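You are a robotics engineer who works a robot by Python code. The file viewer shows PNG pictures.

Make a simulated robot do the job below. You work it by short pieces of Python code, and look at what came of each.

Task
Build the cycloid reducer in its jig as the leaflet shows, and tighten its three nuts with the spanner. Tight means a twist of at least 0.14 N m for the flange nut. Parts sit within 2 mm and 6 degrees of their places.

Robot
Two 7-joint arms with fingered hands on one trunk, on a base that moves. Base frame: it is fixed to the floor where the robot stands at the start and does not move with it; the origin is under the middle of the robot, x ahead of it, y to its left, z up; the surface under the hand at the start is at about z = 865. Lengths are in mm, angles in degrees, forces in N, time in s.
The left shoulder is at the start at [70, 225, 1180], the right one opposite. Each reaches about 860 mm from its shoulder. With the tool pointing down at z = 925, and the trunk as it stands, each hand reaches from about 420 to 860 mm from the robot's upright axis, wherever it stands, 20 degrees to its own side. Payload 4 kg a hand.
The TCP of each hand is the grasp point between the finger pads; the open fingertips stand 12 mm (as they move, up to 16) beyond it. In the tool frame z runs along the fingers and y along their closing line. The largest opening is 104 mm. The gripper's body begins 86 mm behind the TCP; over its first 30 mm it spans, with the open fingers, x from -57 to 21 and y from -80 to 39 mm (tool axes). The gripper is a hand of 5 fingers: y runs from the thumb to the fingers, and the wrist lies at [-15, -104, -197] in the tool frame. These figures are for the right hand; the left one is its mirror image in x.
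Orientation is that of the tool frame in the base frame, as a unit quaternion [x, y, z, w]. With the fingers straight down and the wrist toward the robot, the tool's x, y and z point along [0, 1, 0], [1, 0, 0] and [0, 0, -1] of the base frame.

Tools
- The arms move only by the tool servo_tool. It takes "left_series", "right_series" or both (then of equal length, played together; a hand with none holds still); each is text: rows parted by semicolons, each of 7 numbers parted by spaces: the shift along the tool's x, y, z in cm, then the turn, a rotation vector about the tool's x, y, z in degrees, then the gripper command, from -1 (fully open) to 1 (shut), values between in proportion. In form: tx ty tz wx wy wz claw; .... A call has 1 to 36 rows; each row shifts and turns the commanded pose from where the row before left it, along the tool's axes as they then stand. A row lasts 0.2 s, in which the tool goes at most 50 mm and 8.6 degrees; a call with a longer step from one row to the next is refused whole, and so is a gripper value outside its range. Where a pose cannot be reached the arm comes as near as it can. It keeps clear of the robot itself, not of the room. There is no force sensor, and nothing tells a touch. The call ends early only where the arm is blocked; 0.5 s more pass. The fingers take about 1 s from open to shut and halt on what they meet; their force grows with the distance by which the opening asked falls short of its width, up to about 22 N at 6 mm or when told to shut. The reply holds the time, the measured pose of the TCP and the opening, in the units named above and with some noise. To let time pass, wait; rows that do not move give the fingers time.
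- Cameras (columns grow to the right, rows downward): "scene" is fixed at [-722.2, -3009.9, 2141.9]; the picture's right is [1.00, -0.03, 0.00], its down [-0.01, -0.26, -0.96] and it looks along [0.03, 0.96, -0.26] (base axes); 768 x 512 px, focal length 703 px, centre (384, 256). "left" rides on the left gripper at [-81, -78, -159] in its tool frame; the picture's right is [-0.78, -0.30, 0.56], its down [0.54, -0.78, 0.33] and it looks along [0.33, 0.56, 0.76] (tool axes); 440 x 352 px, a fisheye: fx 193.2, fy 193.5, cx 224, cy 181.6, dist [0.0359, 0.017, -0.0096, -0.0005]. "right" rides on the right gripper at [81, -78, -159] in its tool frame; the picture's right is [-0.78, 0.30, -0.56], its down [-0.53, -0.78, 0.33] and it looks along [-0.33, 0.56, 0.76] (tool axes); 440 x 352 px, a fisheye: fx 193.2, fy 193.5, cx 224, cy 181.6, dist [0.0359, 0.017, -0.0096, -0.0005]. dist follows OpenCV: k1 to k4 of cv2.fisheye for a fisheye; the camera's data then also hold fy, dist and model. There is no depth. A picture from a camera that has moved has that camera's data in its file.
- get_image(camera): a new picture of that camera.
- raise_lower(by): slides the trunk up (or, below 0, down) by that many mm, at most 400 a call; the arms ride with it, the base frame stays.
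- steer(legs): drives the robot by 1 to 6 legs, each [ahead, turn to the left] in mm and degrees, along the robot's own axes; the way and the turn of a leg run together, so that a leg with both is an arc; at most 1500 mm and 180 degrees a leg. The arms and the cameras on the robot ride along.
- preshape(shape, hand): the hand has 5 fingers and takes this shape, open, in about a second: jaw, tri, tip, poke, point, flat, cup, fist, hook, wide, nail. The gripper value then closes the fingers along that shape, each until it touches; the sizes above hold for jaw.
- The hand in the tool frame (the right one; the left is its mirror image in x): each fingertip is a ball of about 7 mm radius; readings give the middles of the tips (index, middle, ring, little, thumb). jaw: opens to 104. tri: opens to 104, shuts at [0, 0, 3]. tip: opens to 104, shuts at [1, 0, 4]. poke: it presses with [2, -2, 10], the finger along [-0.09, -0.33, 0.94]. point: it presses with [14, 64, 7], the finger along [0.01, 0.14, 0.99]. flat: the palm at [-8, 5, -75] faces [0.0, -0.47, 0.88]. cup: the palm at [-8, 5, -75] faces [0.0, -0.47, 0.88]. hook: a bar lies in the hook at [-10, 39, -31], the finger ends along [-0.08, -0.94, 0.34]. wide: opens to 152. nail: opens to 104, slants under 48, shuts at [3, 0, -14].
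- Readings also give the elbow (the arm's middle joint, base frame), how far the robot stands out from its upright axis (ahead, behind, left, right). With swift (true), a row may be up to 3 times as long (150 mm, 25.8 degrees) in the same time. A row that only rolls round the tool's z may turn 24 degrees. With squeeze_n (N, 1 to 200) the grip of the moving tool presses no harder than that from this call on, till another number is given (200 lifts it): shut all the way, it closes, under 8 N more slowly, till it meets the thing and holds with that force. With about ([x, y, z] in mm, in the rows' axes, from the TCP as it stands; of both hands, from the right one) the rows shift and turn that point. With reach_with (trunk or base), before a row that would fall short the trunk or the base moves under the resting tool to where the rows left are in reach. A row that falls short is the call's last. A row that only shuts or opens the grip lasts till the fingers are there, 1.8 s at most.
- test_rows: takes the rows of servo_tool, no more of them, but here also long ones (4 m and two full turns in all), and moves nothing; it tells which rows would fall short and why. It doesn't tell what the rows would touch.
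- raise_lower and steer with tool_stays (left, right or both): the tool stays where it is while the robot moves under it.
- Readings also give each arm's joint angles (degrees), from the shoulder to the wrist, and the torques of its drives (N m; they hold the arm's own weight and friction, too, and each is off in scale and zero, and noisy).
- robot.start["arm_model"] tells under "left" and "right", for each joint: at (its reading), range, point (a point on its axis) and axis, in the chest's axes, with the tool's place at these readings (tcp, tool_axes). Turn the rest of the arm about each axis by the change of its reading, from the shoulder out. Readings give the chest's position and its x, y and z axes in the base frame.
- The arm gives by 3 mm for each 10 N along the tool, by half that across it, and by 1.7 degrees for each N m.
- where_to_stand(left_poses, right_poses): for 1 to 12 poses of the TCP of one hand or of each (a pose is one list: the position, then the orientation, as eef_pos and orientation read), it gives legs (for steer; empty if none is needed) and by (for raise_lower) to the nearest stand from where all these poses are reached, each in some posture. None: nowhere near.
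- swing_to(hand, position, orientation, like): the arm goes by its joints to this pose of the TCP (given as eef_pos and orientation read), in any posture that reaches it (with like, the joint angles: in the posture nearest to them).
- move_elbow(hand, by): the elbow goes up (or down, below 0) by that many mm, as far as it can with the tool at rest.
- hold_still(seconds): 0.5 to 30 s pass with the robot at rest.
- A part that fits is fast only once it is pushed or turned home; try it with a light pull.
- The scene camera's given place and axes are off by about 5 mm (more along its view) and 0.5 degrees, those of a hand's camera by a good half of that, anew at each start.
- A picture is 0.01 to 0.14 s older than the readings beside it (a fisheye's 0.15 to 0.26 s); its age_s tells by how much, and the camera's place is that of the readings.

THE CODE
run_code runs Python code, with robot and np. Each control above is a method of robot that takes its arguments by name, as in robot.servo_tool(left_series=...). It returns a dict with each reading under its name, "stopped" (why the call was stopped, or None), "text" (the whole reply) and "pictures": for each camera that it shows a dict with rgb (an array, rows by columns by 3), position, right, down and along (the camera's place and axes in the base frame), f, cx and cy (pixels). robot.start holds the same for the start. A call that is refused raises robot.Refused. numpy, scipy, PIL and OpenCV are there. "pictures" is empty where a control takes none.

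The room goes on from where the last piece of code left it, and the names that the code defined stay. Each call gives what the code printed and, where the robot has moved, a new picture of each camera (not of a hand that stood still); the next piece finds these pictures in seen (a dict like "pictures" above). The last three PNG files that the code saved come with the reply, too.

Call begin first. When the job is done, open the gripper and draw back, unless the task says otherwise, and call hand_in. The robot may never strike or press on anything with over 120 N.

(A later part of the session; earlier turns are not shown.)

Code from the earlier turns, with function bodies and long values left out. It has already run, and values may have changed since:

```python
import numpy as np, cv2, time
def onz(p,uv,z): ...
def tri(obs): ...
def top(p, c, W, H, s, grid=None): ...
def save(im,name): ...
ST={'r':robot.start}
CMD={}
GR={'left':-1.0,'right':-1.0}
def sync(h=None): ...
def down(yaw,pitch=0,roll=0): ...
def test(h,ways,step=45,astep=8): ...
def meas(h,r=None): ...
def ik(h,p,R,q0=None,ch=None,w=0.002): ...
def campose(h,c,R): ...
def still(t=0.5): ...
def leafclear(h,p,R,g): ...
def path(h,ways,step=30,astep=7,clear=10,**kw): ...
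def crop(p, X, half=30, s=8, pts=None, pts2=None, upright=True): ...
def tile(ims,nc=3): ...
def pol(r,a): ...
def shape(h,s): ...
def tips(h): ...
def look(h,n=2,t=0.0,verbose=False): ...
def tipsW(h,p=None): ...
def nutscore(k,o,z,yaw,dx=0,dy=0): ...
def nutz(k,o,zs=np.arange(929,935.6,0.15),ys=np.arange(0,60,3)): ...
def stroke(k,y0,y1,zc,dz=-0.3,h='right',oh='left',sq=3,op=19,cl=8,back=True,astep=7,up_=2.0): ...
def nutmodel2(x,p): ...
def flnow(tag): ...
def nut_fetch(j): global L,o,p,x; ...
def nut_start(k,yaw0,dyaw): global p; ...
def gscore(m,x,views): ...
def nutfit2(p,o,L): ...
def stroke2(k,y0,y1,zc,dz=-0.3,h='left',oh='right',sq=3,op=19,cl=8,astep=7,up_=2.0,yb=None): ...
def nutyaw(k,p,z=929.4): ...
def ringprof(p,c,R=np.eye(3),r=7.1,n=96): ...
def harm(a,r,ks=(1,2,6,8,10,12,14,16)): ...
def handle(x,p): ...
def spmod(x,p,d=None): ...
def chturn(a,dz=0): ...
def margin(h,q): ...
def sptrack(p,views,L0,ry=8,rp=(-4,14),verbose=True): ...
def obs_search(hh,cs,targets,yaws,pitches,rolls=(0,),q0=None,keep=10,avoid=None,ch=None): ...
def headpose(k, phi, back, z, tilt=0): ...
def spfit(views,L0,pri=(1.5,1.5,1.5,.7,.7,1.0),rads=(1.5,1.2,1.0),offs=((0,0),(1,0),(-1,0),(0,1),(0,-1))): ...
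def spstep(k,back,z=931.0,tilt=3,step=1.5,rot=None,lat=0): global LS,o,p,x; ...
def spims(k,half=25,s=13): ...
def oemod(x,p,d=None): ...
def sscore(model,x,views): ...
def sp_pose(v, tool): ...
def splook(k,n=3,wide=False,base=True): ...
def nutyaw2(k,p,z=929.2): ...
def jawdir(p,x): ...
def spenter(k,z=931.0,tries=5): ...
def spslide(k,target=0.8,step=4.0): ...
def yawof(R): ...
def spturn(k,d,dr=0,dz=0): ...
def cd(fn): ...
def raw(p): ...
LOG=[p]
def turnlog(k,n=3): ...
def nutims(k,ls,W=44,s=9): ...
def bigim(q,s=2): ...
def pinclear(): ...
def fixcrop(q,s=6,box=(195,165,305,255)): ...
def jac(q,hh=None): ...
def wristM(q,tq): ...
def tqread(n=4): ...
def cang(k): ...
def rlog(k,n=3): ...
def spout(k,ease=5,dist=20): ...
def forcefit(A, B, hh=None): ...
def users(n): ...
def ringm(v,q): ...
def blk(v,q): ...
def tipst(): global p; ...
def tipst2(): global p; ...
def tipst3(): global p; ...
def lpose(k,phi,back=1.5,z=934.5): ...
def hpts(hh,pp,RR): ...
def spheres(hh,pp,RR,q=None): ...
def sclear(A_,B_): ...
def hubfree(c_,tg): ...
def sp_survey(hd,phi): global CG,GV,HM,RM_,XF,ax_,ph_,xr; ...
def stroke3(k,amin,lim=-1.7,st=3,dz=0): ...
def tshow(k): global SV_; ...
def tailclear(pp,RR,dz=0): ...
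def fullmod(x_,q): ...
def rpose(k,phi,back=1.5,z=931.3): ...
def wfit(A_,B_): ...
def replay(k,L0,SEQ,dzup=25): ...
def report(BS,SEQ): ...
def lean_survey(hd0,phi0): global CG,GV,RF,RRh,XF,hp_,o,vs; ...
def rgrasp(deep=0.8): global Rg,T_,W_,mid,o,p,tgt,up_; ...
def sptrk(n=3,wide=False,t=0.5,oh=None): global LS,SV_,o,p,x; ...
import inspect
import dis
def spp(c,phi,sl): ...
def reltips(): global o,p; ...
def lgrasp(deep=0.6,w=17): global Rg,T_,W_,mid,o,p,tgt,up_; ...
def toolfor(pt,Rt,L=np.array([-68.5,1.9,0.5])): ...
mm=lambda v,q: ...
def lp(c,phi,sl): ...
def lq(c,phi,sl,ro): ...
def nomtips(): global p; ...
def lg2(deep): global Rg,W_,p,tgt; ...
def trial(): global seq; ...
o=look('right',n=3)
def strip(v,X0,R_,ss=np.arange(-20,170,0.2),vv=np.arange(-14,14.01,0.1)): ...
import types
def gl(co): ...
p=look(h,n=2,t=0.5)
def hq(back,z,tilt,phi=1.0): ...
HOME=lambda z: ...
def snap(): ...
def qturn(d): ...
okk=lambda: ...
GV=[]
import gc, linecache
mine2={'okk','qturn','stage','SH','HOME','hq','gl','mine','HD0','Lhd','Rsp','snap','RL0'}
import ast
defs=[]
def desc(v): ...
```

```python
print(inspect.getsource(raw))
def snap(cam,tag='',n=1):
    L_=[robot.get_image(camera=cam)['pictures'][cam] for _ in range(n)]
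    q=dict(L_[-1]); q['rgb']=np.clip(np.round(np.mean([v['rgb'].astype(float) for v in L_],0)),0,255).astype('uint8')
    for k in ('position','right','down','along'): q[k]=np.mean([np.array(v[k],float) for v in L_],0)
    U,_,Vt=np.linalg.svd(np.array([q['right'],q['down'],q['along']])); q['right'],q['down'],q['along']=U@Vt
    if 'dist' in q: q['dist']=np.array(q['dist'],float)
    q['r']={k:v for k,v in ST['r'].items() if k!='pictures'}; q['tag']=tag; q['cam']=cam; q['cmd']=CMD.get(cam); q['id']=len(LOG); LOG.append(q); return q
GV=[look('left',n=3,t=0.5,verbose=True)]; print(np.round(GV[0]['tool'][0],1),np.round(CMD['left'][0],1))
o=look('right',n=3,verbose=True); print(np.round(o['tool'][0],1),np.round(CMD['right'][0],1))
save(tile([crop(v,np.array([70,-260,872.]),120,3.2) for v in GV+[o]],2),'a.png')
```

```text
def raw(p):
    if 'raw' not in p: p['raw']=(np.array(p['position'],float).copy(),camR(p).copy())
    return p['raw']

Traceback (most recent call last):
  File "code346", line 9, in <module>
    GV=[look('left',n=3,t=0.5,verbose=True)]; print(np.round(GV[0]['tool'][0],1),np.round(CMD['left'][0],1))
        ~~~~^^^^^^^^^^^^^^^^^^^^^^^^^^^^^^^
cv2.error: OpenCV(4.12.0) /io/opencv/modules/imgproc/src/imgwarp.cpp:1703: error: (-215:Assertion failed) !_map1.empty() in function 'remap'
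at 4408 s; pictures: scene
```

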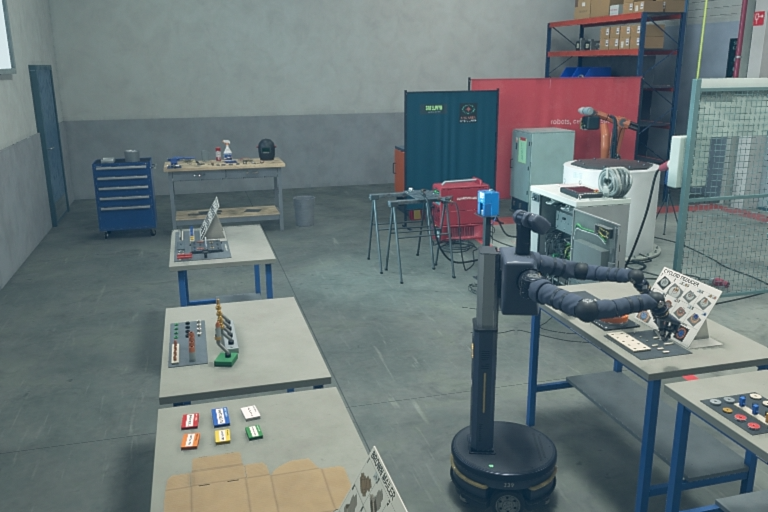

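```python
print(np.round(p['raw'][0],1),np.round(p['position'],1),p['r']['left_eef_pos'])
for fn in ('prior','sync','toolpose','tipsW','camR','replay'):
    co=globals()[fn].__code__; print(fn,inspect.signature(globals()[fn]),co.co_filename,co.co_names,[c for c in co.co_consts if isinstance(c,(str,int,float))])
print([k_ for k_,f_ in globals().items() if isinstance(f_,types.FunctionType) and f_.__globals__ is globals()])
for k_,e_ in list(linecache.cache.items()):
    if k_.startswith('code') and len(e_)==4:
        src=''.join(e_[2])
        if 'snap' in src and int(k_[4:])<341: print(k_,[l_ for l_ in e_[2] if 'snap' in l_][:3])
```

```text
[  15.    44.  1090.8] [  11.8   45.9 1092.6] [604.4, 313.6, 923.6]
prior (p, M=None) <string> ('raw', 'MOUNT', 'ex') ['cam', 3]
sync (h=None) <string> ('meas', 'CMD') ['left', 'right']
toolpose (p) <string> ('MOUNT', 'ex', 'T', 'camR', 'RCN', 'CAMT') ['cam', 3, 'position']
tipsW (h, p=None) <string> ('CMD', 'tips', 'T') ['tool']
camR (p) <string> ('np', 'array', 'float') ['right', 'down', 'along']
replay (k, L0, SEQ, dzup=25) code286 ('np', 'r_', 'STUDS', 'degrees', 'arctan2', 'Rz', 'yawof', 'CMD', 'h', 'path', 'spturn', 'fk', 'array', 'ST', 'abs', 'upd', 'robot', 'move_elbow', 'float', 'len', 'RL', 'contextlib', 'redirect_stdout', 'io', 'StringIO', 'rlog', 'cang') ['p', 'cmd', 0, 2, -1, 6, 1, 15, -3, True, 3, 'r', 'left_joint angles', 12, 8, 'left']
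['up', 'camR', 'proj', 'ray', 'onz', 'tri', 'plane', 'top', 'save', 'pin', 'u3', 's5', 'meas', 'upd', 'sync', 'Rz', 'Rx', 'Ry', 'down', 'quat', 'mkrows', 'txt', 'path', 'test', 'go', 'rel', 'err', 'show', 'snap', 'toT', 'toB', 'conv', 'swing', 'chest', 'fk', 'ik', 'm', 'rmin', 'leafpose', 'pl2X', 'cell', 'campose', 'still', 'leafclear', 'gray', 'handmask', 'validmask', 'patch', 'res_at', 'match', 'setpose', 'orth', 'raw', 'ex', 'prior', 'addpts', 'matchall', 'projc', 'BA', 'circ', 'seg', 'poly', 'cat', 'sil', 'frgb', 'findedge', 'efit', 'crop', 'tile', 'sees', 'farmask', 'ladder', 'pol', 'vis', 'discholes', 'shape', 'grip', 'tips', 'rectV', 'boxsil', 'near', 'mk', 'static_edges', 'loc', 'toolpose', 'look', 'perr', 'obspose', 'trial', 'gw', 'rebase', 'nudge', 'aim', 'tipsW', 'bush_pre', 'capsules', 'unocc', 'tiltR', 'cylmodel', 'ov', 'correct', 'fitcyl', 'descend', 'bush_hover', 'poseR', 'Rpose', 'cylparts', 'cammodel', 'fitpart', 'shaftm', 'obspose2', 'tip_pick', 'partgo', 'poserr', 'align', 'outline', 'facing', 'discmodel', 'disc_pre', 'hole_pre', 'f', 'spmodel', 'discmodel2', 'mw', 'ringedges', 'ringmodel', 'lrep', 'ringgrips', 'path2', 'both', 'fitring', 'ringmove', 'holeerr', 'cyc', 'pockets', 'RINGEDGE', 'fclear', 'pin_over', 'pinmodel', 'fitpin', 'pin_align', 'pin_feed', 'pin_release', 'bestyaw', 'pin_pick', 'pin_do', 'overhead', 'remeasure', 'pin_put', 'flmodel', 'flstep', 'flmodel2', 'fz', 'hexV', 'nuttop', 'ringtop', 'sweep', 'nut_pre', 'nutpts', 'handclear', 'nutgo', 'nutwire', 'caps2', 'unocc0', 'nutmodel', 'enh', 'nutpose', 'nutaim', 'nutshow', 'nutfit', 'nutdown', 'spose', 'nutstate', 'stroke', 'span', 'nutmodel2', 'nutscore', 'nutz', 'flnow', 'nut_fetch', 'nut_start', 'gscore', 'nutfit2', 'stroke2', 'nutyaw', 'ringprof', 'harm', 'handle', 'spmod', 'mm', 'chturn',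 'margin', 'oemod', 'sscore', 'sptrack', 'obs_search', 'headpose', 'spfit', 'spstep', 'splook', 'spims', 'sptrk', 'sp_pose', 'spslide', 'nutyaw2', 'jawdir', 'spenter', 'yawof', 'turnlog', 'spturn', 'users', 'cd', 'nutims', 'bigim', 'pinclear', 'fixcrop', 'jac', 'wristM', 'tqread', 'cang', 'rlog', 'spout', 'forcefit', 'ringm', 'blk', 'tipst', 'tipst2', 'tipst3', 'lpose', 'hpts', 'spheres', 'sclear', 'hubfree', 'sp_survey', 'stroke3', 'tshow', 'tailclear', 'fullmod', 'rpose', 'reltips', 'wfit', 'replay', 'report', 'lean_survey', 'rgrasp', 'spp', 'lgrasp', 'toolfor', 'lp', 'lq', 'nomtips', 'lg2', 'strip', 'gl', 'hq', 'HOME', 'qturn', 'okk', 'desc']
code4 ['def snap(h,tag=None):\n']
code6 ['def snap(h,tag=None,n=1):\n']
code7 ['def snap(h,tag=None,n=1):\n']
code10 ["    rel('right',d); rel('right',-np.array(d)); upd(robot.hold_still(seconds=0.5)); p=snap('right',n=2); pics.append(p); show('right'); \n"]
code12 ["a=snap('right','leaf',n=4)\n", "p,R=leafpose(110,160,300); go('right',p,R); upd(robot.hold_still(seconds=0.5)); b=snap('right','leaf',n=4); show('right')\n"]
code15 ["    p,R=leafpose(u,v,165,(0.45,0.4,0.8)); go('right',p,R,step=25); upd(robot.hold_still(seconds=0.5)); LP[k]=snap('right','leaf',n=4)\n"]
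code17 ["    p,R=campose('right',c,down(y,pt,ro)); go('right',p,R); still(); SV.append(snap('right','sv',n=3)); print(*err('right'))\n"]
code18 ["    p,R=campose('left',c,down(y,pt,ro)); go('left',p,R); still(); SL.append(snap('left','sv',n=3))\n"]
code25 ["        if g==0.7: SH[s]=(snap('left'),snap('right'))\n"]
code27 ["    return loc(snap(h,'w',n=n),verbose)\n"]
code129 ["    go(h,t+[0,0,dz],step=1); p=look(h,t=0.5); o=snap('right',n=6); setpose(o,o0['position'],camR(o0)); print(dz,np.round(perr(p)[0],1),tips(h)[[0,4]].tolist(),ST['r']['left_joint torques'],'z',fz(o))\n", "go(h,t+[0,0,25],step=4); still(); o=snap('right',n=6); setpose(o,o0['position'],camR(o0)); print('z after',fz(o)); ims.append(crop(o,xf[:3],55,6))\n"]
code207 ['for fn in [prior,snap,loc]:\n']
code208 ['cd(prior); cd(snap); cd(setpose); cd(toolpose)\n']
at 4408 s; pictures: none, as the robot has not moved
```

```python
e_=linecache.cache['code7'][2]; i0=[i for i,l_ in enumerate(e_) if 'def snap' in l_][0]
exec(''.join(e_[i0:i0+6]))
GV=[look('left',n=3,t=0.5,verbose=True)]; print(np.round(GV[0]['tool'][0],1),np.round(CMD['left'][0],1))
pp_,RR_=campose('left',[-10,-180,1115],down(-60)); print(np.round(pp_),round(leafclear('left',pp_,RR_,1)))
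path('left',[(pp_,RR_)],step=20); GV.append(look('left',n=3,t=0.5))
pp_,RR_=campose('left',[-30,-250,1100],down(0)); print(np.round(pp_),round(leafclear('left',pp_,RR_,1)))
path('left',[(pp_,RR_)],step=20); GV.append(look('left',n=3,t=0.5))
o=look('right',n=3,verbose=True)
save(tile([crop(v,np.array([70,-260,872.]),120,3.2) for v in GV+[o]],2),'a.png')
```

```text
loc 415 pts 57 edges 200 med 0.19 in 0.81 d [ 0.22  0.8   0.03 -0.02  0.29  0.07] sd [0.16 0.16 0.14]
[  90.  -220.7  954.4] [  91.  -220.6  956. ]
[  99. -207.  956.] 24
[  48. -169.  941.] 94
loc 418 pts 32 edges 187 med 0.07 in 1.00 d [ 0.28  1.26  0.23  0.02  0.05 -0.03] sd [0.23 0.29 0.36]
at 4419 s; pictures: scene, left, a.png
```

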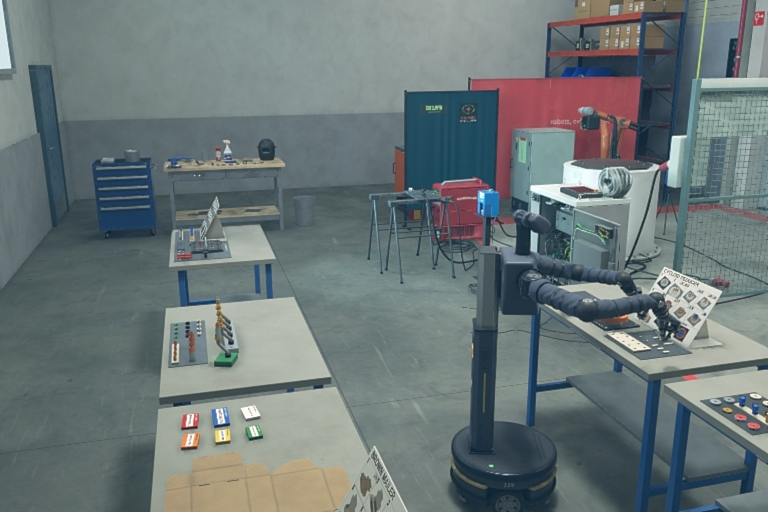

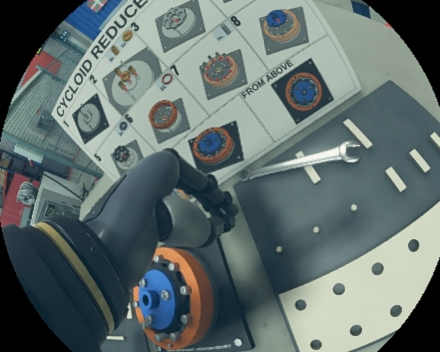

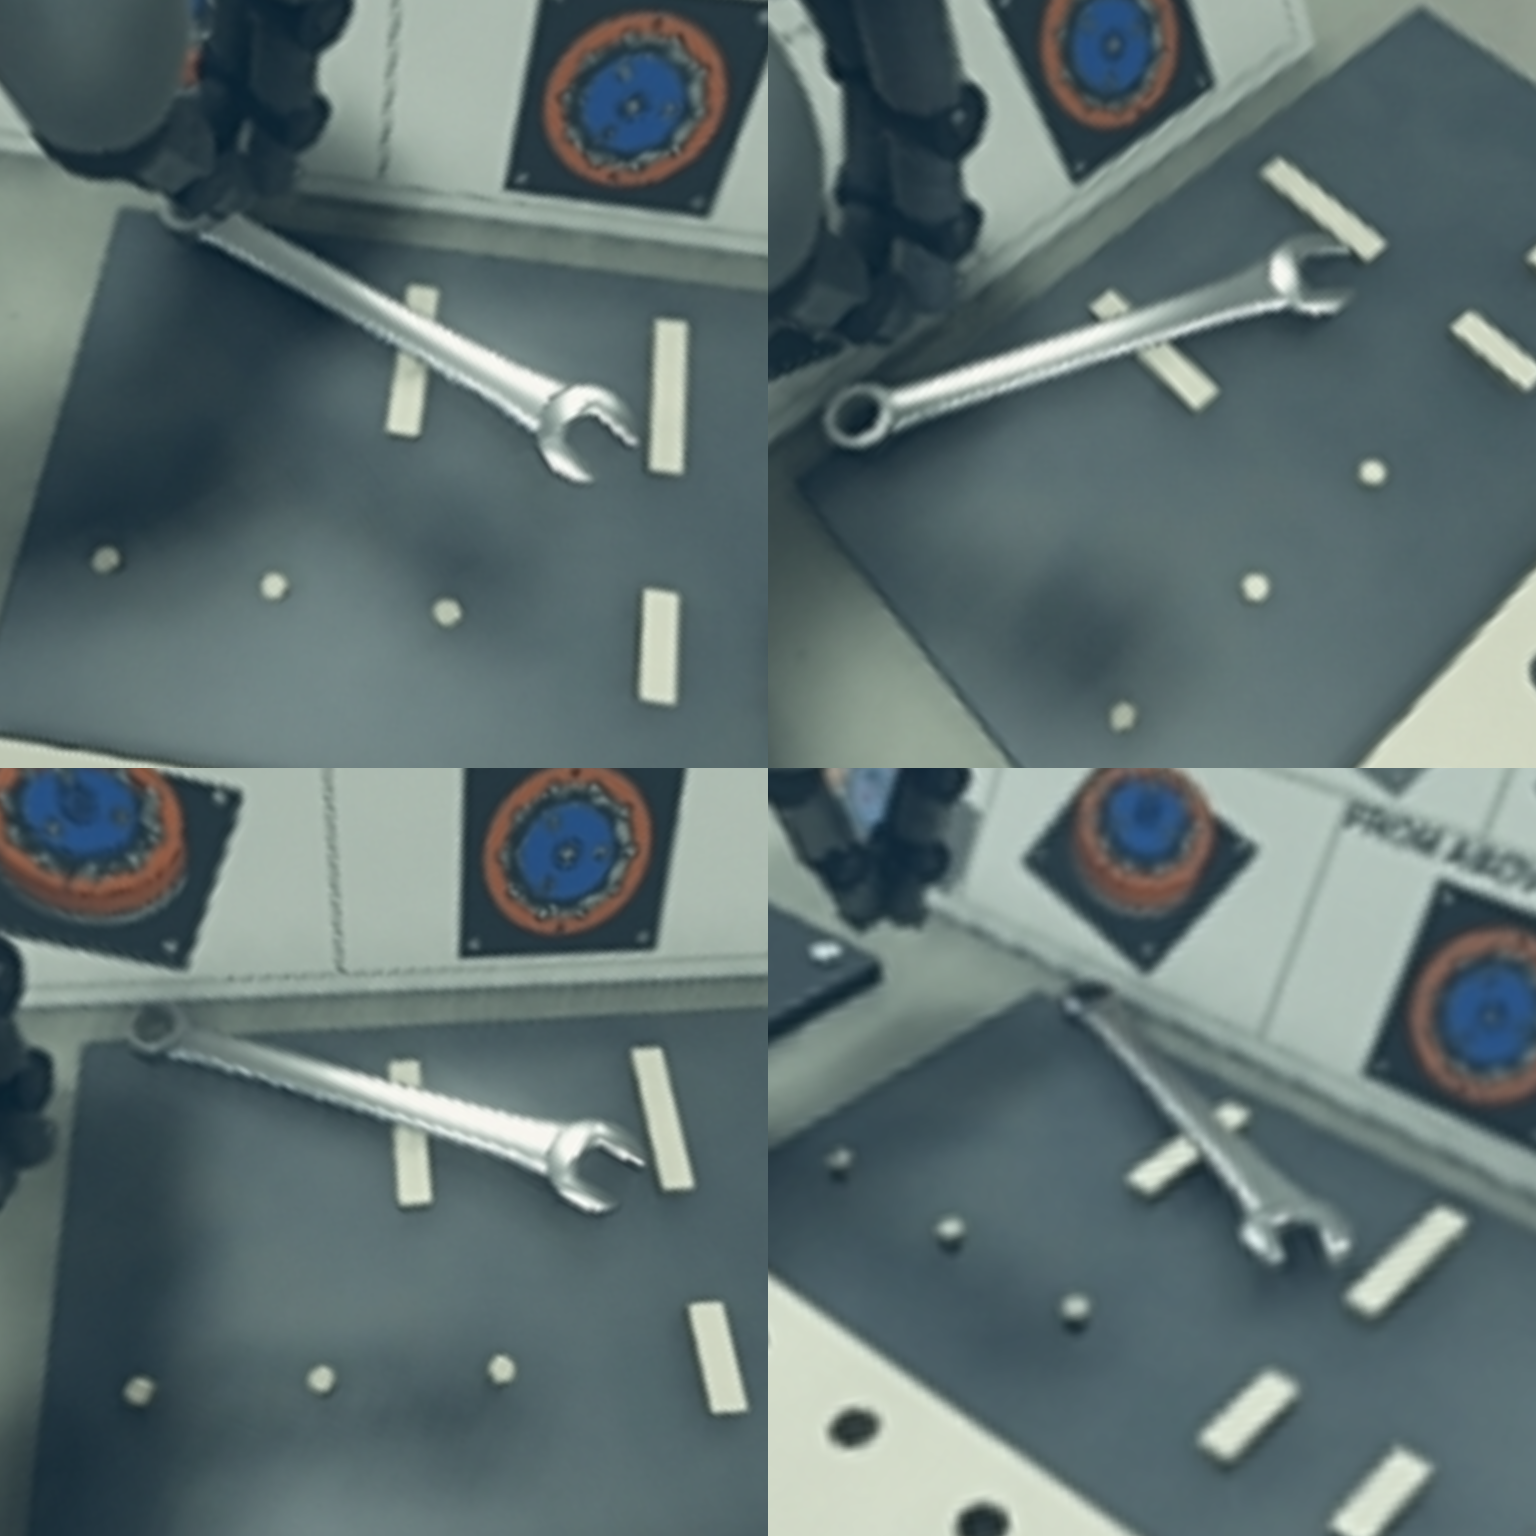

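```python
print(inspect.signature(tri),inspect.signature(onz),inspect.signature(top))
ims=[top(v,np.array([95,-255,874.]),120,200,4,grid=10) for v in GV[1:]]
print(type(ims[0]),getattr(ims[0],'size',None))
save(tile(ims,2),'a.png')
```

```text
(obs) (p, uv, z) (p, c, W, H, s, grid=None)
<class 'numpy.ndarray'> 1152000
at 4419 s; pictures: a.png
```

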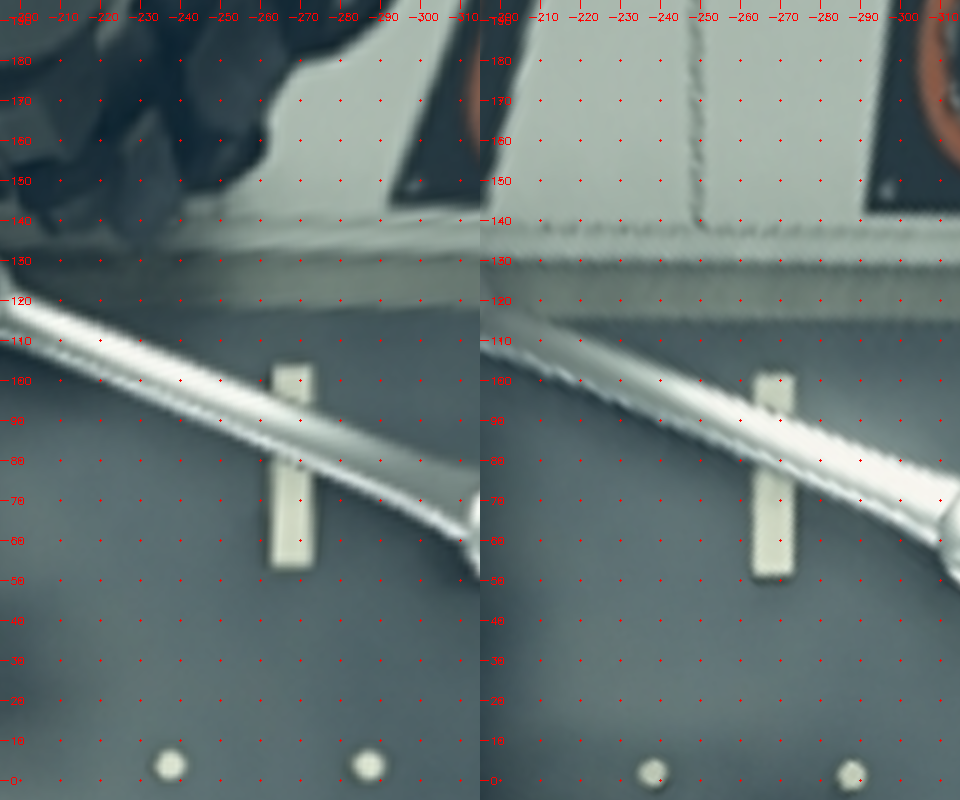

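```python
OBS_L=campose('left',[-10,-60,1110],down(-60)); print(np.round(OBS_L[0]),round(leafclear('left',*OBS_L,1)))
path('left',[(CMD['left'][0]+[0,0,25],None),(OBS_L[0]+[0,0,15],OBS_L[1])],step=20); GV.append(look('left',n=3,t=0.5))
pp_,RR_=campose('right',[-20,-250,1085],down(10)); print(np.round(pp_),round(sclear(spheres('left',*CMD['left']),spheres('right',pp_,RR_))))
path('right',[(pp_+[0,-30,30],RR_),(pp_,RR_)],step=25); o=look('right',n=3,t=0.5)
save(tile([top(v,np.array([90,-255,874.]),200,110,4.5,grid=10) for v in (GV[1],GV[3],o)],1),'a.png')
```

```text
[ 99. -87. 951.] 20
[  71. -316.  926.] 130
at 4429 s; pictures: scene, right, left, a.png
```

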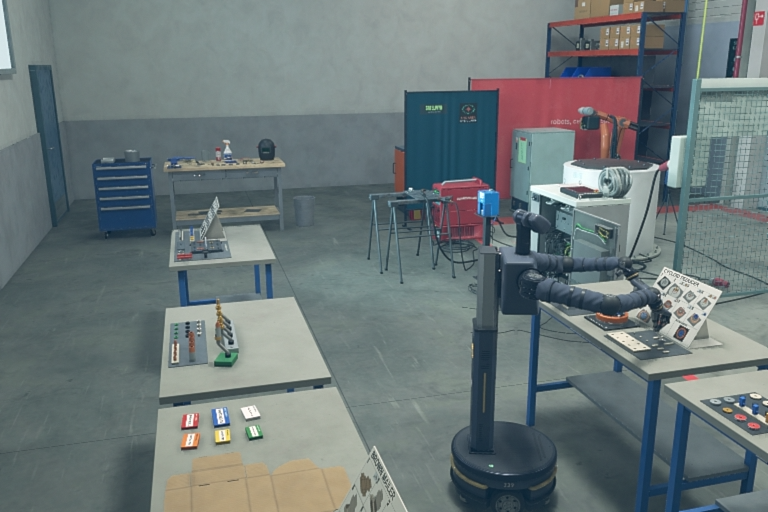

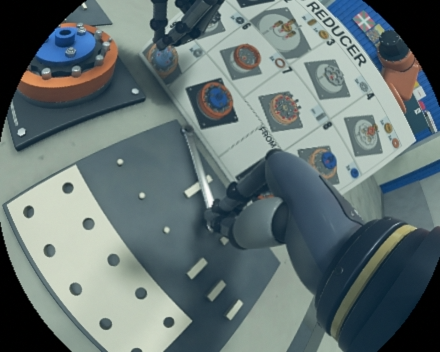

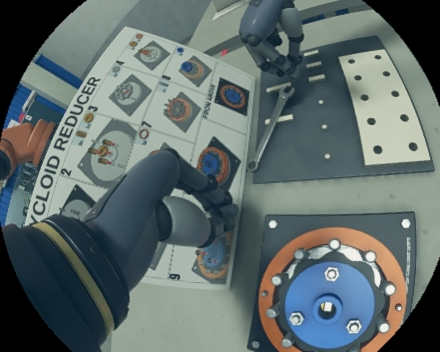

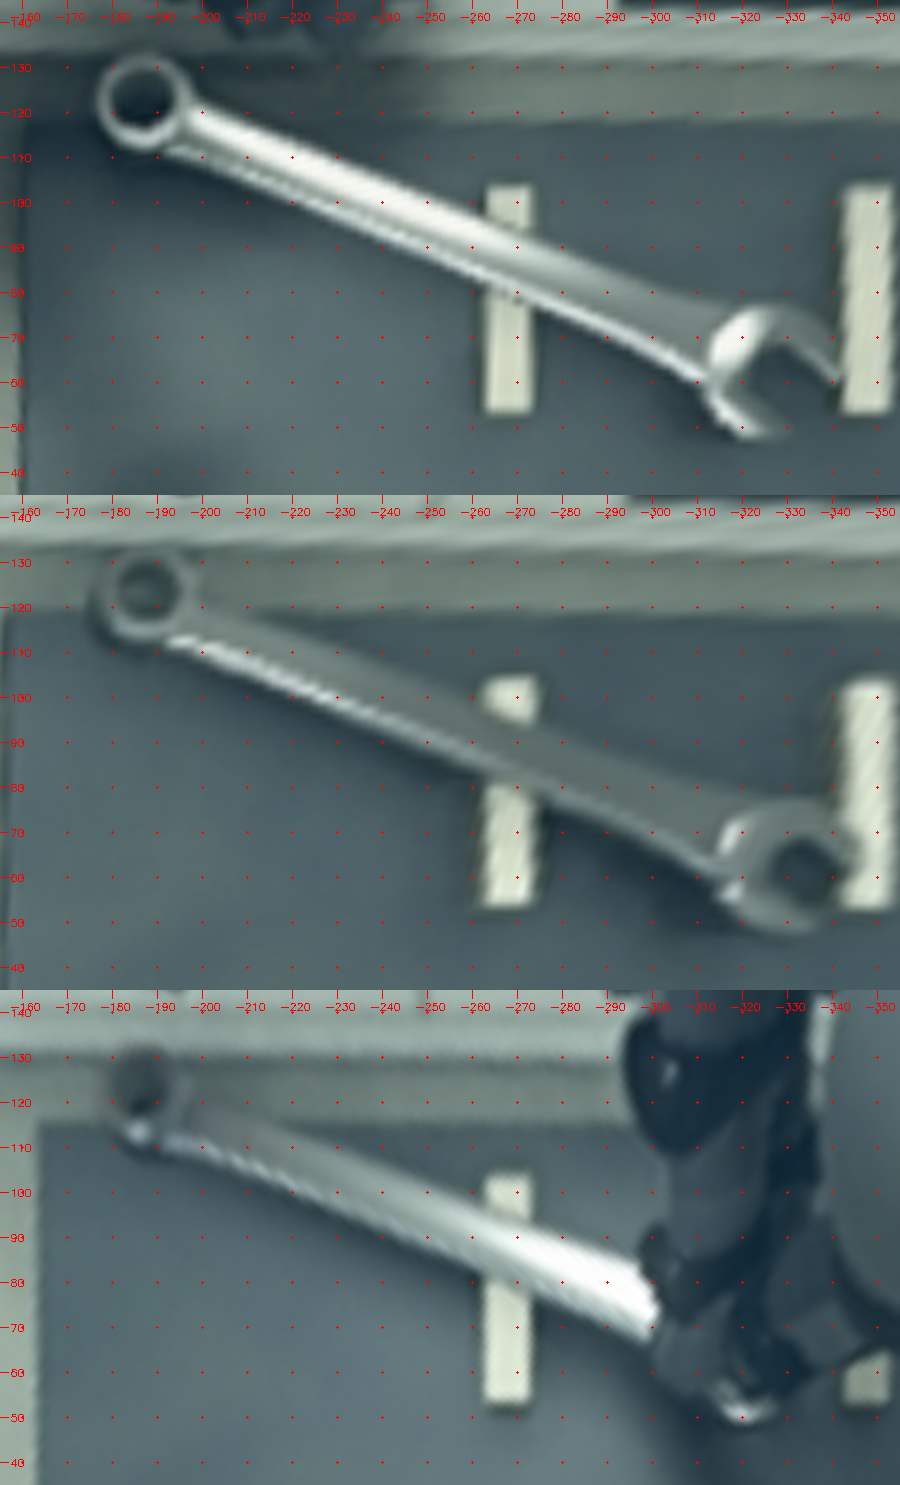

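```python
h='right'
Rp=down(0,-32); print(np.round(Rp,2))
path(h,[(np.array([40,-260,945.]),Rp)],step=20,astep=5)
shape(h,'poke'); still(); TP=tips(h); print(TP.tolist(),GR[h])
bp=lambda c: np.array(c,float)-Rp@TP[0]
print([round(leafclear(h,bp([123,-187,z]),Rp,1)) for z in (877,890,910)],round(sclear(spheres('left',*CMD['left']),spheres('right',bp([123,-187,900]),Rp))),ik(h,bp([123,-187,877]),Rp)[1])
print(np.round((bp([123,-187,877])+TP@Rp.T),0).tolist())
```

```text
[[ 0.    0.85  0.53]
 [ 1.    0.    0.  ]
 [ 0.    0.53 -0.85]]
[[2.5, 0.3, 3.3], [-9.2, -4.1, -47.6], [-25.1, -6.5, -54.2], [-36.4, -8.4, -61.9], [5.9, -2.5, -41.1]] -1.0
[4, 11, 21] 46 0.0
[[123.0, -187.0, 877.0], [92.0, -199.0, 918.0], [87.0, -215.0, 922.0], [81.0, -226.0, 928.0], [97.0, -184.0, 913.0]]
at 4435 s; pictures: scene, right
```

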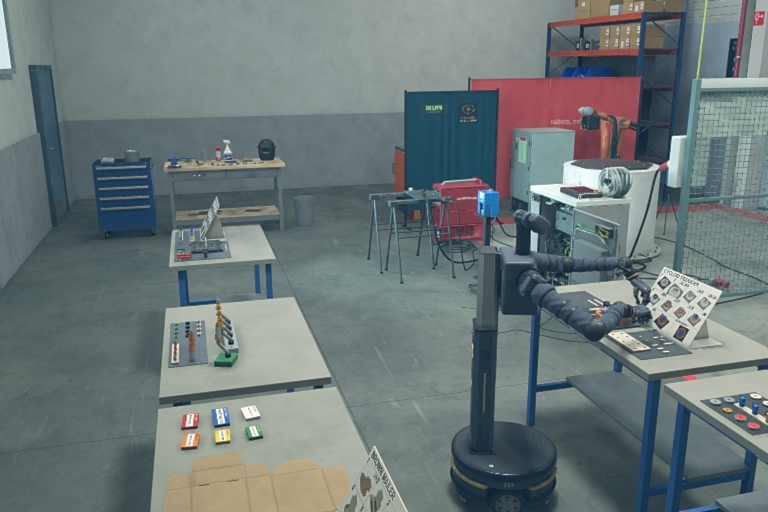

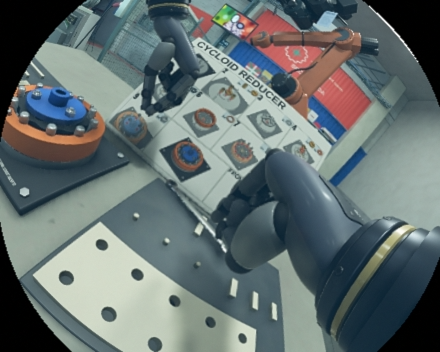

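```python
path(h,[(bp([105,-190,915]),Rp),(bp([122,-187,893]),Rp,None,8)],step=20,clear=-100)
def pk():
    global p,o
    p=look(h,n=2,t=0.5); o=look('left',n=2); c=tipsW(h,p)[0]; print('tip',np.round(c,1),'lag',np.round(p['tool'][0]-CMD[h][0],1),tips(h)[0].tolist(),ST['r']['right_joint torques']); return c
c_=pk()
hc=np.array([[123,-187,874.5]])+np.array([[*pol(6.8,a),0] for a in range(0,360,15)])
save(tile([crop(v,np.array([120,-190,882.]),35,8,pts=hc,pts2=c_[None]) for v in (p,o)],2),'a.png')
```

```text
tip [  51.5 -171.6  904.4] lag [-69.8  14.9  11.3] [2.5, 0.3, 3.3] [20.15, -1.96, 10.3, 3.01, -0.59, 0.34, 0.38]
at 4438 s; pictures: scene, right, a.png
```

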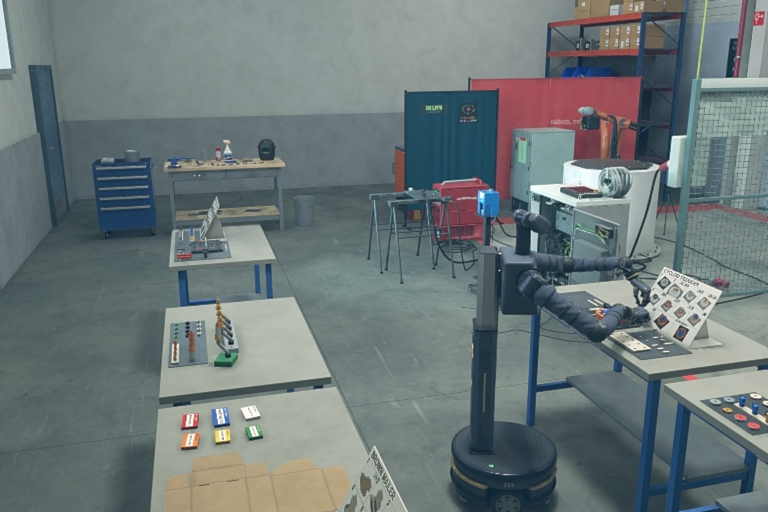

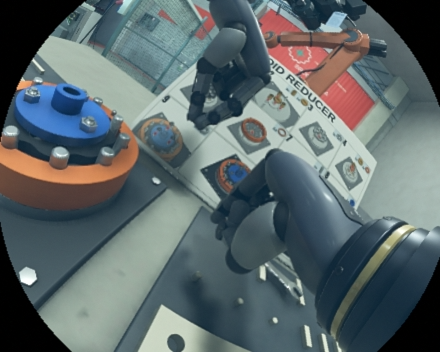

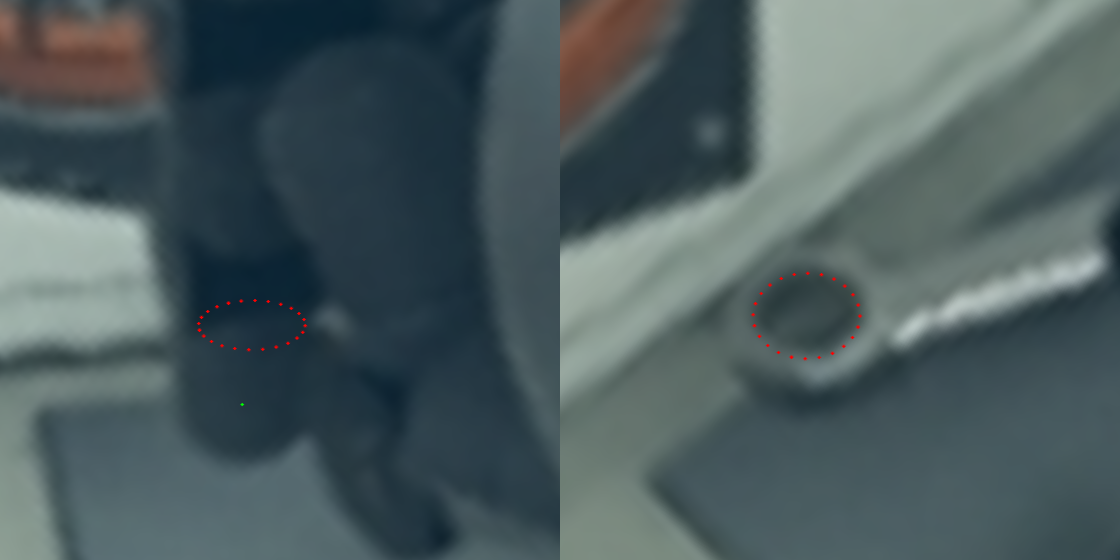

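```python
print('meas',np.round(meas('right')[0],1),'CMD',np.round(CMD['right'][0],1)); print(np.round(meas('right')[1],2))
print('left meas',np.round(meas('left')[0],1),'CMD',np.round(CMD['left'][0],1))
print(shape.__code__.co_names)
for q in LOG[-7:]:
    print(q['id'],q['cam'],q['r']['time_s'],np.round(meas('right',q['r'])[0],1),np.round(q['cmd'][0],1),q['r']['right_joint angles'],q['r']['robot x, y, heading'],q['r']['chest position'])
print(ST['r']['text'][:1500])
```

```text
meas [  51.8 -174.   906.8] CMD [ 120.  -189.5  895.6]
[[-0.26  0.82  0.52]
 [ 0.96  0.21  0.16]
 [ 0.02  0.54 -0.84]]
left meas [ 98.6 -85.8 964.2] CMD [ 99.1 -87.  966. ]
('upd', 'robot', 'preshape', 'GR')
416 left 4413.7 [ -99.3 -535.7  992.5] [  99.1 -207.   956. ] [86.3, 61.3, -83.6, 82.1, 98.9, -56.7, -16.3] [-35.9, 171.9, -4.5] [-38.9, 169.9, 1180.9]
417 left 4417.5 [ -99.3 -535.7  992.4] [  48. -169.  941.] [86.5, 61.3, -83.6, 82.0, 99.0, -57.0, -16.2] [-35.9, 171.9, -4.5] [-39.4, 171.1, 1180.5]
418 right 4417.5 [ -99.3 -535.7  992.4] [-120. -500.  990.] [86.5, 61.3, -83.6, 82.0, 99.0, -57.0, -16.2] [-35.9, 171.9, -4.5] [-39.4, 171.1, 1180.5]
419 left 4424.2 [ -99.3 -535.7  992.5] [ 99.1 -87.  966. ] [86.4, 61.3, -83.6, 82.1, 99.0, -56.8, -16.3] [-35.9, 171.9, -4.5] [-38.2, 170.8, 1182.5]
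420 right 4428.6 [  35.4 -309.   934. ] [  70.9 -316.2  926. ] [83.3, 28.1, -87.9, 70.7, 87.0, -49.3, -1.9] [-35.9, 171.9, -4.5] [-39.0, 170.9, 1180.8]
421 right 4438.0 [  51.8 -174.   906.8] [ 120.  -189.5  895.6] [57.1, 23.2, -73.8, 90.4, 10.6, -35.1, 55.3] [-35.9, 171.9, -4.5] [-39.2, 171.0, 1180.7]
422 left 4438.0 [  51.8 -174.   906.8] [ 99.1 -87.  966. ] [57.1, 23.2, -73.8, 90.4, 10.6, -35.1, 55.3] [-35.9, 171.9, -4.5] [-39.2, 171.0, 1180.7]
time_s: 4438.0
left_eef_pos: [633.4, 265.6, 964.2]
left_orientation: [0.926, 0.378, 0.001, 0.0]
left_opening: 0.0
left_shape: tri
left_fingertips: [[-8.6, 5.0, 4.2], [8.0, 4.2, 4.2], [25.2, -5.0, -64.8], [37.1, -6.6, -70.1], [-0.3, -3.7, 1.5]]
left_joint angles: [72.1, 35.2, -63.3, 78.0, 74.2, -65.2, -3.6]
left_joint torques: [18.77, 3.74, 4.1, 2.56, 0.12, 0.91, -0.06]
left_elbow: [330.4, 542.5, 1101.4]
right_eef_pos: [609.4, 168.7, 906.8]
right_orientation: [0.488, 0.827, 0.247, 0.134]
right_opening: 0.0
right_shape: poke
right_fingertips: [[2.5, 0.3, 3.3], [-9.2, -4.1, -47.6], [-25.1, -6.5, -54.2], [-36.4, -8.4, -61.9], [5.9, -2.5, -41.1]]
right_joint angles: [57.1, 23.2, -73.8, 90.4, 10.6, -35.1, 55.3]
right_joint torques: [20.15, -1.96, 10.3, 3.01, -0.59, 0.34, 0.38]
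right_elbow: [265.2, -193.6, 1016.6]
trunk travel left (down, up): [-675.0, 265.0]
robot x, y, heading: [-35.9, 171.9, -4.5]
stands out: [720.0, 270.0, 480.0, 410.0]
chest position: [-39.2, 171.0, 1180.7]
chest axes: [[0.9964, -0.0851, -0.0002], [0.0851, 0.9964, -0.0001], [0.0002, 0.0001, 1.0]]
at 4438 s; pictures: none, as the robot has not moved
```

```python
_path0=path
def path(h,ways,**kw):
    a,R=meas(h); d0=np.linalg.norm(a-CMD[h][0]); a0=np.degrees(np.arccos(np.clip((np.trace(R.T@CMD[h][1])-1)/2,-1,1)))
    if d0>9 or a0>4: raise RuntimeError('out of sync before move %.1f mm %.1f deg'%(d0,a0))
    r=_path0(h,ways,**kw)
    a,R=meas(h); d0=np.linalg.norm(a-CMD[h][0]); a0=np.degrees(np.arccos(np.clip((np.trace(R.T@CMD[h][1])-1)/2,-1,1)))
    if d0>9 or a0>4: print(r['text'][:600]); sync(h); raise RuntimeError('off by %.1f mm %.1f deg'%(d0,a0))
    return r
CMD['right']=p['tool']
ways=[(bp([100,-190,912]),Rp),(bp([121,-187,893]),Rp,None,8)]
print(test(h,[w_[:2] for w_ in ways]+[(bp([123,-187,877]),Rp),(bp([85,-205,877]),Rp),(bp([85,-230,877]),Rp)])[:200])
path(h,ways,step=15,astep=4,clear=-100)
c_=pk()
save(tile([crop(v,np.array([120,-190,882.]),35,8,pts=hc,pts2=c_[None]) for v in (p,o)],2),'a.png')
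```

```text
every row is in reach
right fingertips at the last pose, as now bent (base frame): [[656.0, 123.0, 877.0], [629.0, 105.0, 917.0], [626.0, 88.0, 922.0], [625.0, 75.0, 927.0], [629.0, 121.0, 912.0]]
tip [ 117.  -187.8  893.5] lag [-4.  -0.8  0.5] [2.5, 0.3, 3.3] [22.46, -2.92, 9.62, 3.87, -0.71, 0.22, 0.35]
at 4441 s; pictures: scene, right, a.png
```

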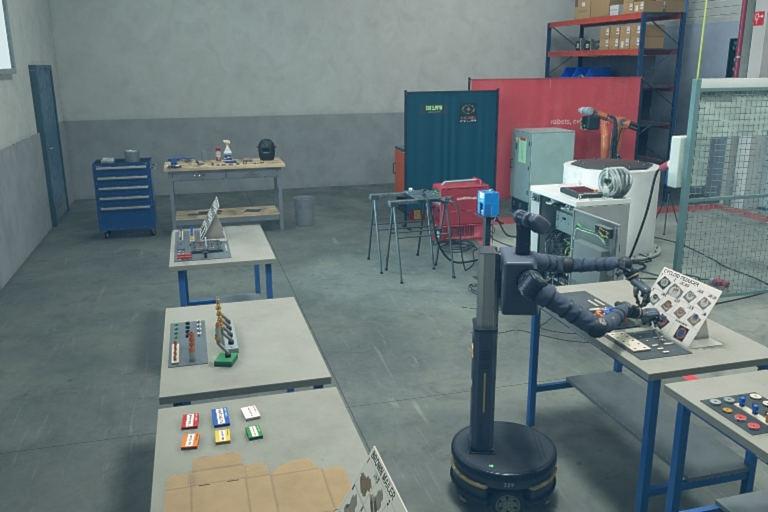

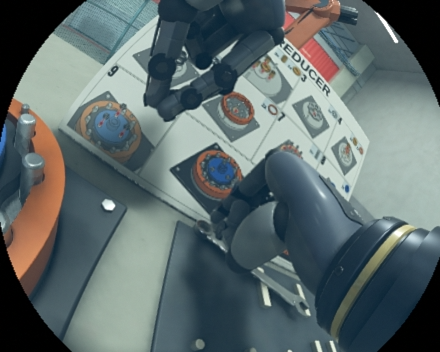

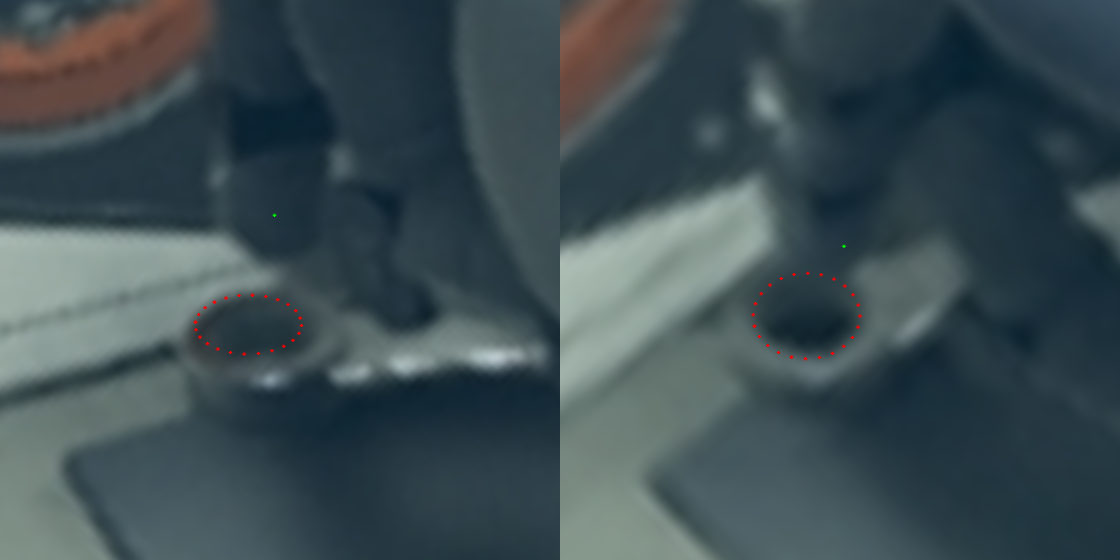

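```python
CMD[h]=p['tool']
path(h,[(CMD[h][0]+np.array([122.6,-187.2,884])-c_,None,None,3)],clear=-100); c_=pk()
CMD[h]=p['tool']
path(h,[(CMD[h][0]+np.array([122.6,-187.2,877.3])-c_,None,None,2)],clear=-100); c_=pk()
save(tile([crop(v,np.array([120,-190,882.]),35,8,pts=hc,pts2=c_[None]) for v in (p,o)],2),'a.png')
```

```text
tip [ 123.5 -187.4  881.2] lag [ 0.9 -0.2 -2.8] [2.5, 0.3, 3.3] [22.59, -3.26, 9.43, 3.58, -0.7, 0.17, 0.33]
loc 427 pts 45 edges 54 med 0.26 in 0.74 d [-0.53 -0.08 -0.55 -0.13  0.03  0.07] sd [0.16 0.13 0.25]
tip [ 125.9 -186.5  878.9] lag [2.8 1.6 1. ] [1.6, 1.0, 3.0] [22.19, -3.67, 9.03, 3.9, -0.63, 0.2, 0.43]
at 4444 s; pictures: scene, right, a.png
```

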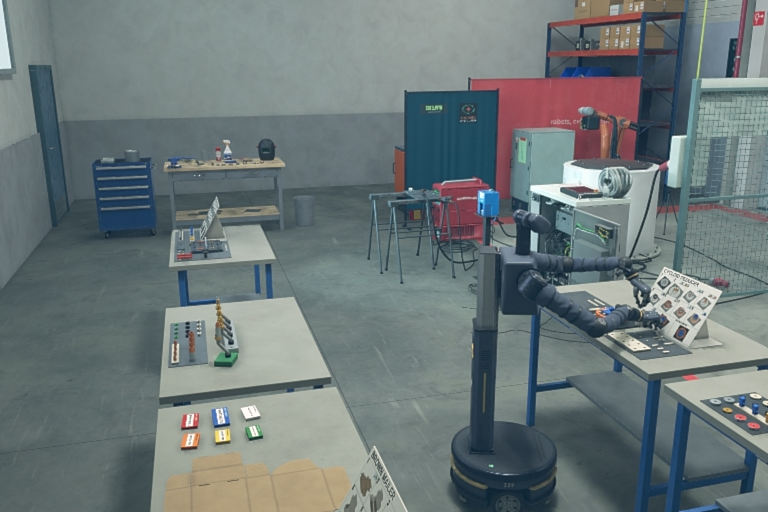

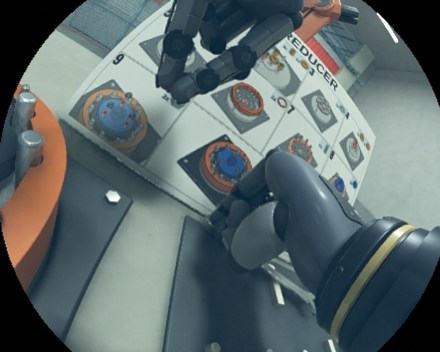

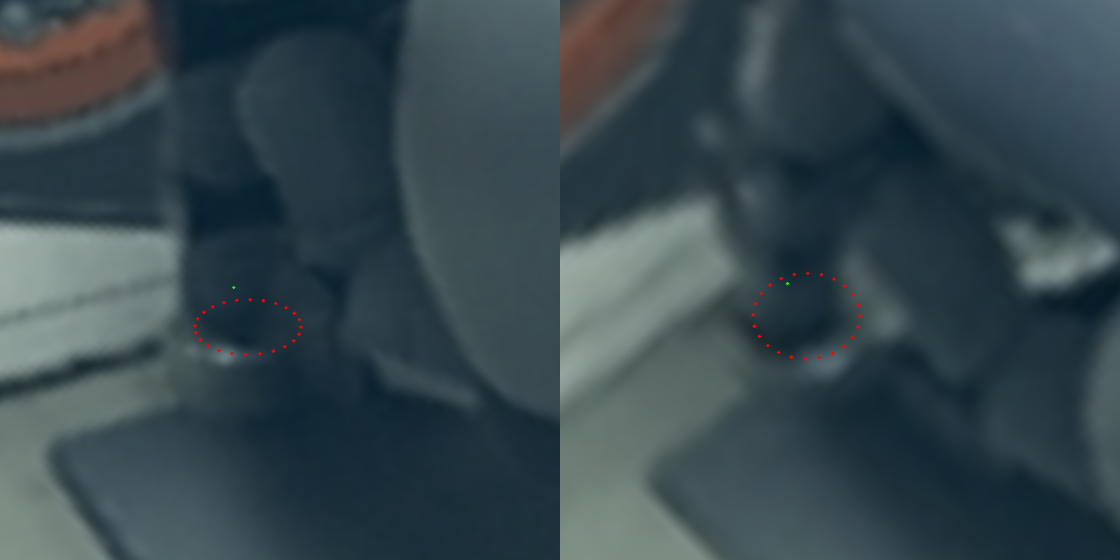

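```python
CMD[h]=p['tool']
path(h,[(CMD[h][0]+[-4,-1,-1.2],None,None,2),(CMD[h][0]+[-22,-8,-1.2],None,None,3)],clear=-100); c_=pk()
save(tile([crop(v,np.array([95,-240,878.]),110,3.4,pts2=c_[None]) for v in (p,o)],2),'a.png')
```

```text
loc 429 pts 48 edges 64 med 0.27 in 0.76 d [-0.61  0.19  0.67 -0.06  0.13  0.05] sd [0.15 0.13 0.15]
tip [ 102.6 -194.2  879.7] lag [-1.2  0.2  2. ] [1.6, 1.0, 3.0] [19.57, -1.97, 8.78, 3.22, -0.46, -0.08, 0.27]
at 4447 s; pictures: scene, right, a.png
```

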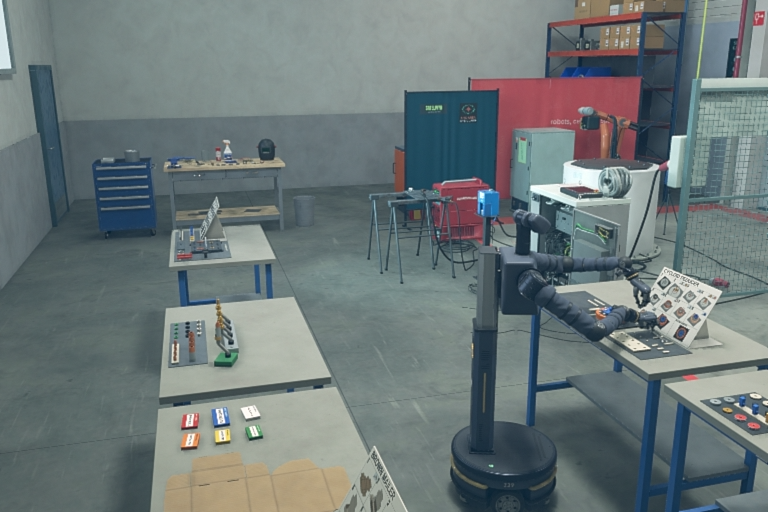

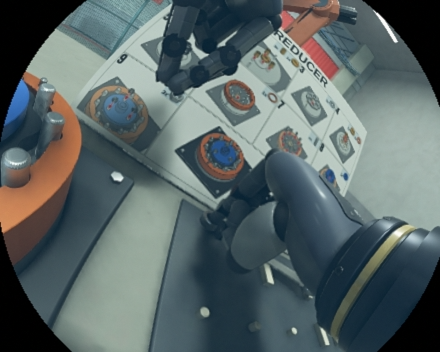

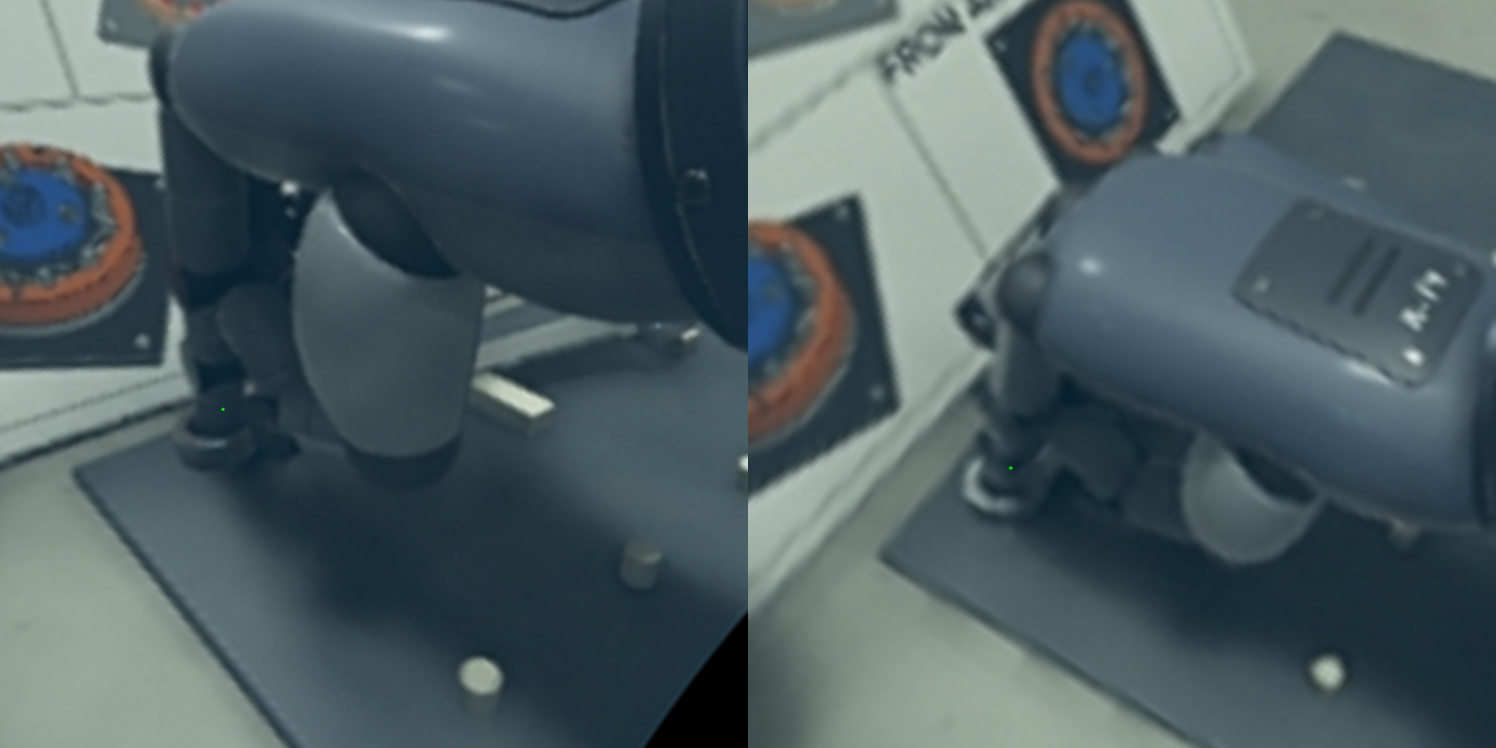

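```python
save(tile([top(p,np.array([85,-290,z_]),200,110,4.5,grid=10) for z_ in (876,884)],1),'a.png')
```

```text
at 4447 s; pictures: a.png
```

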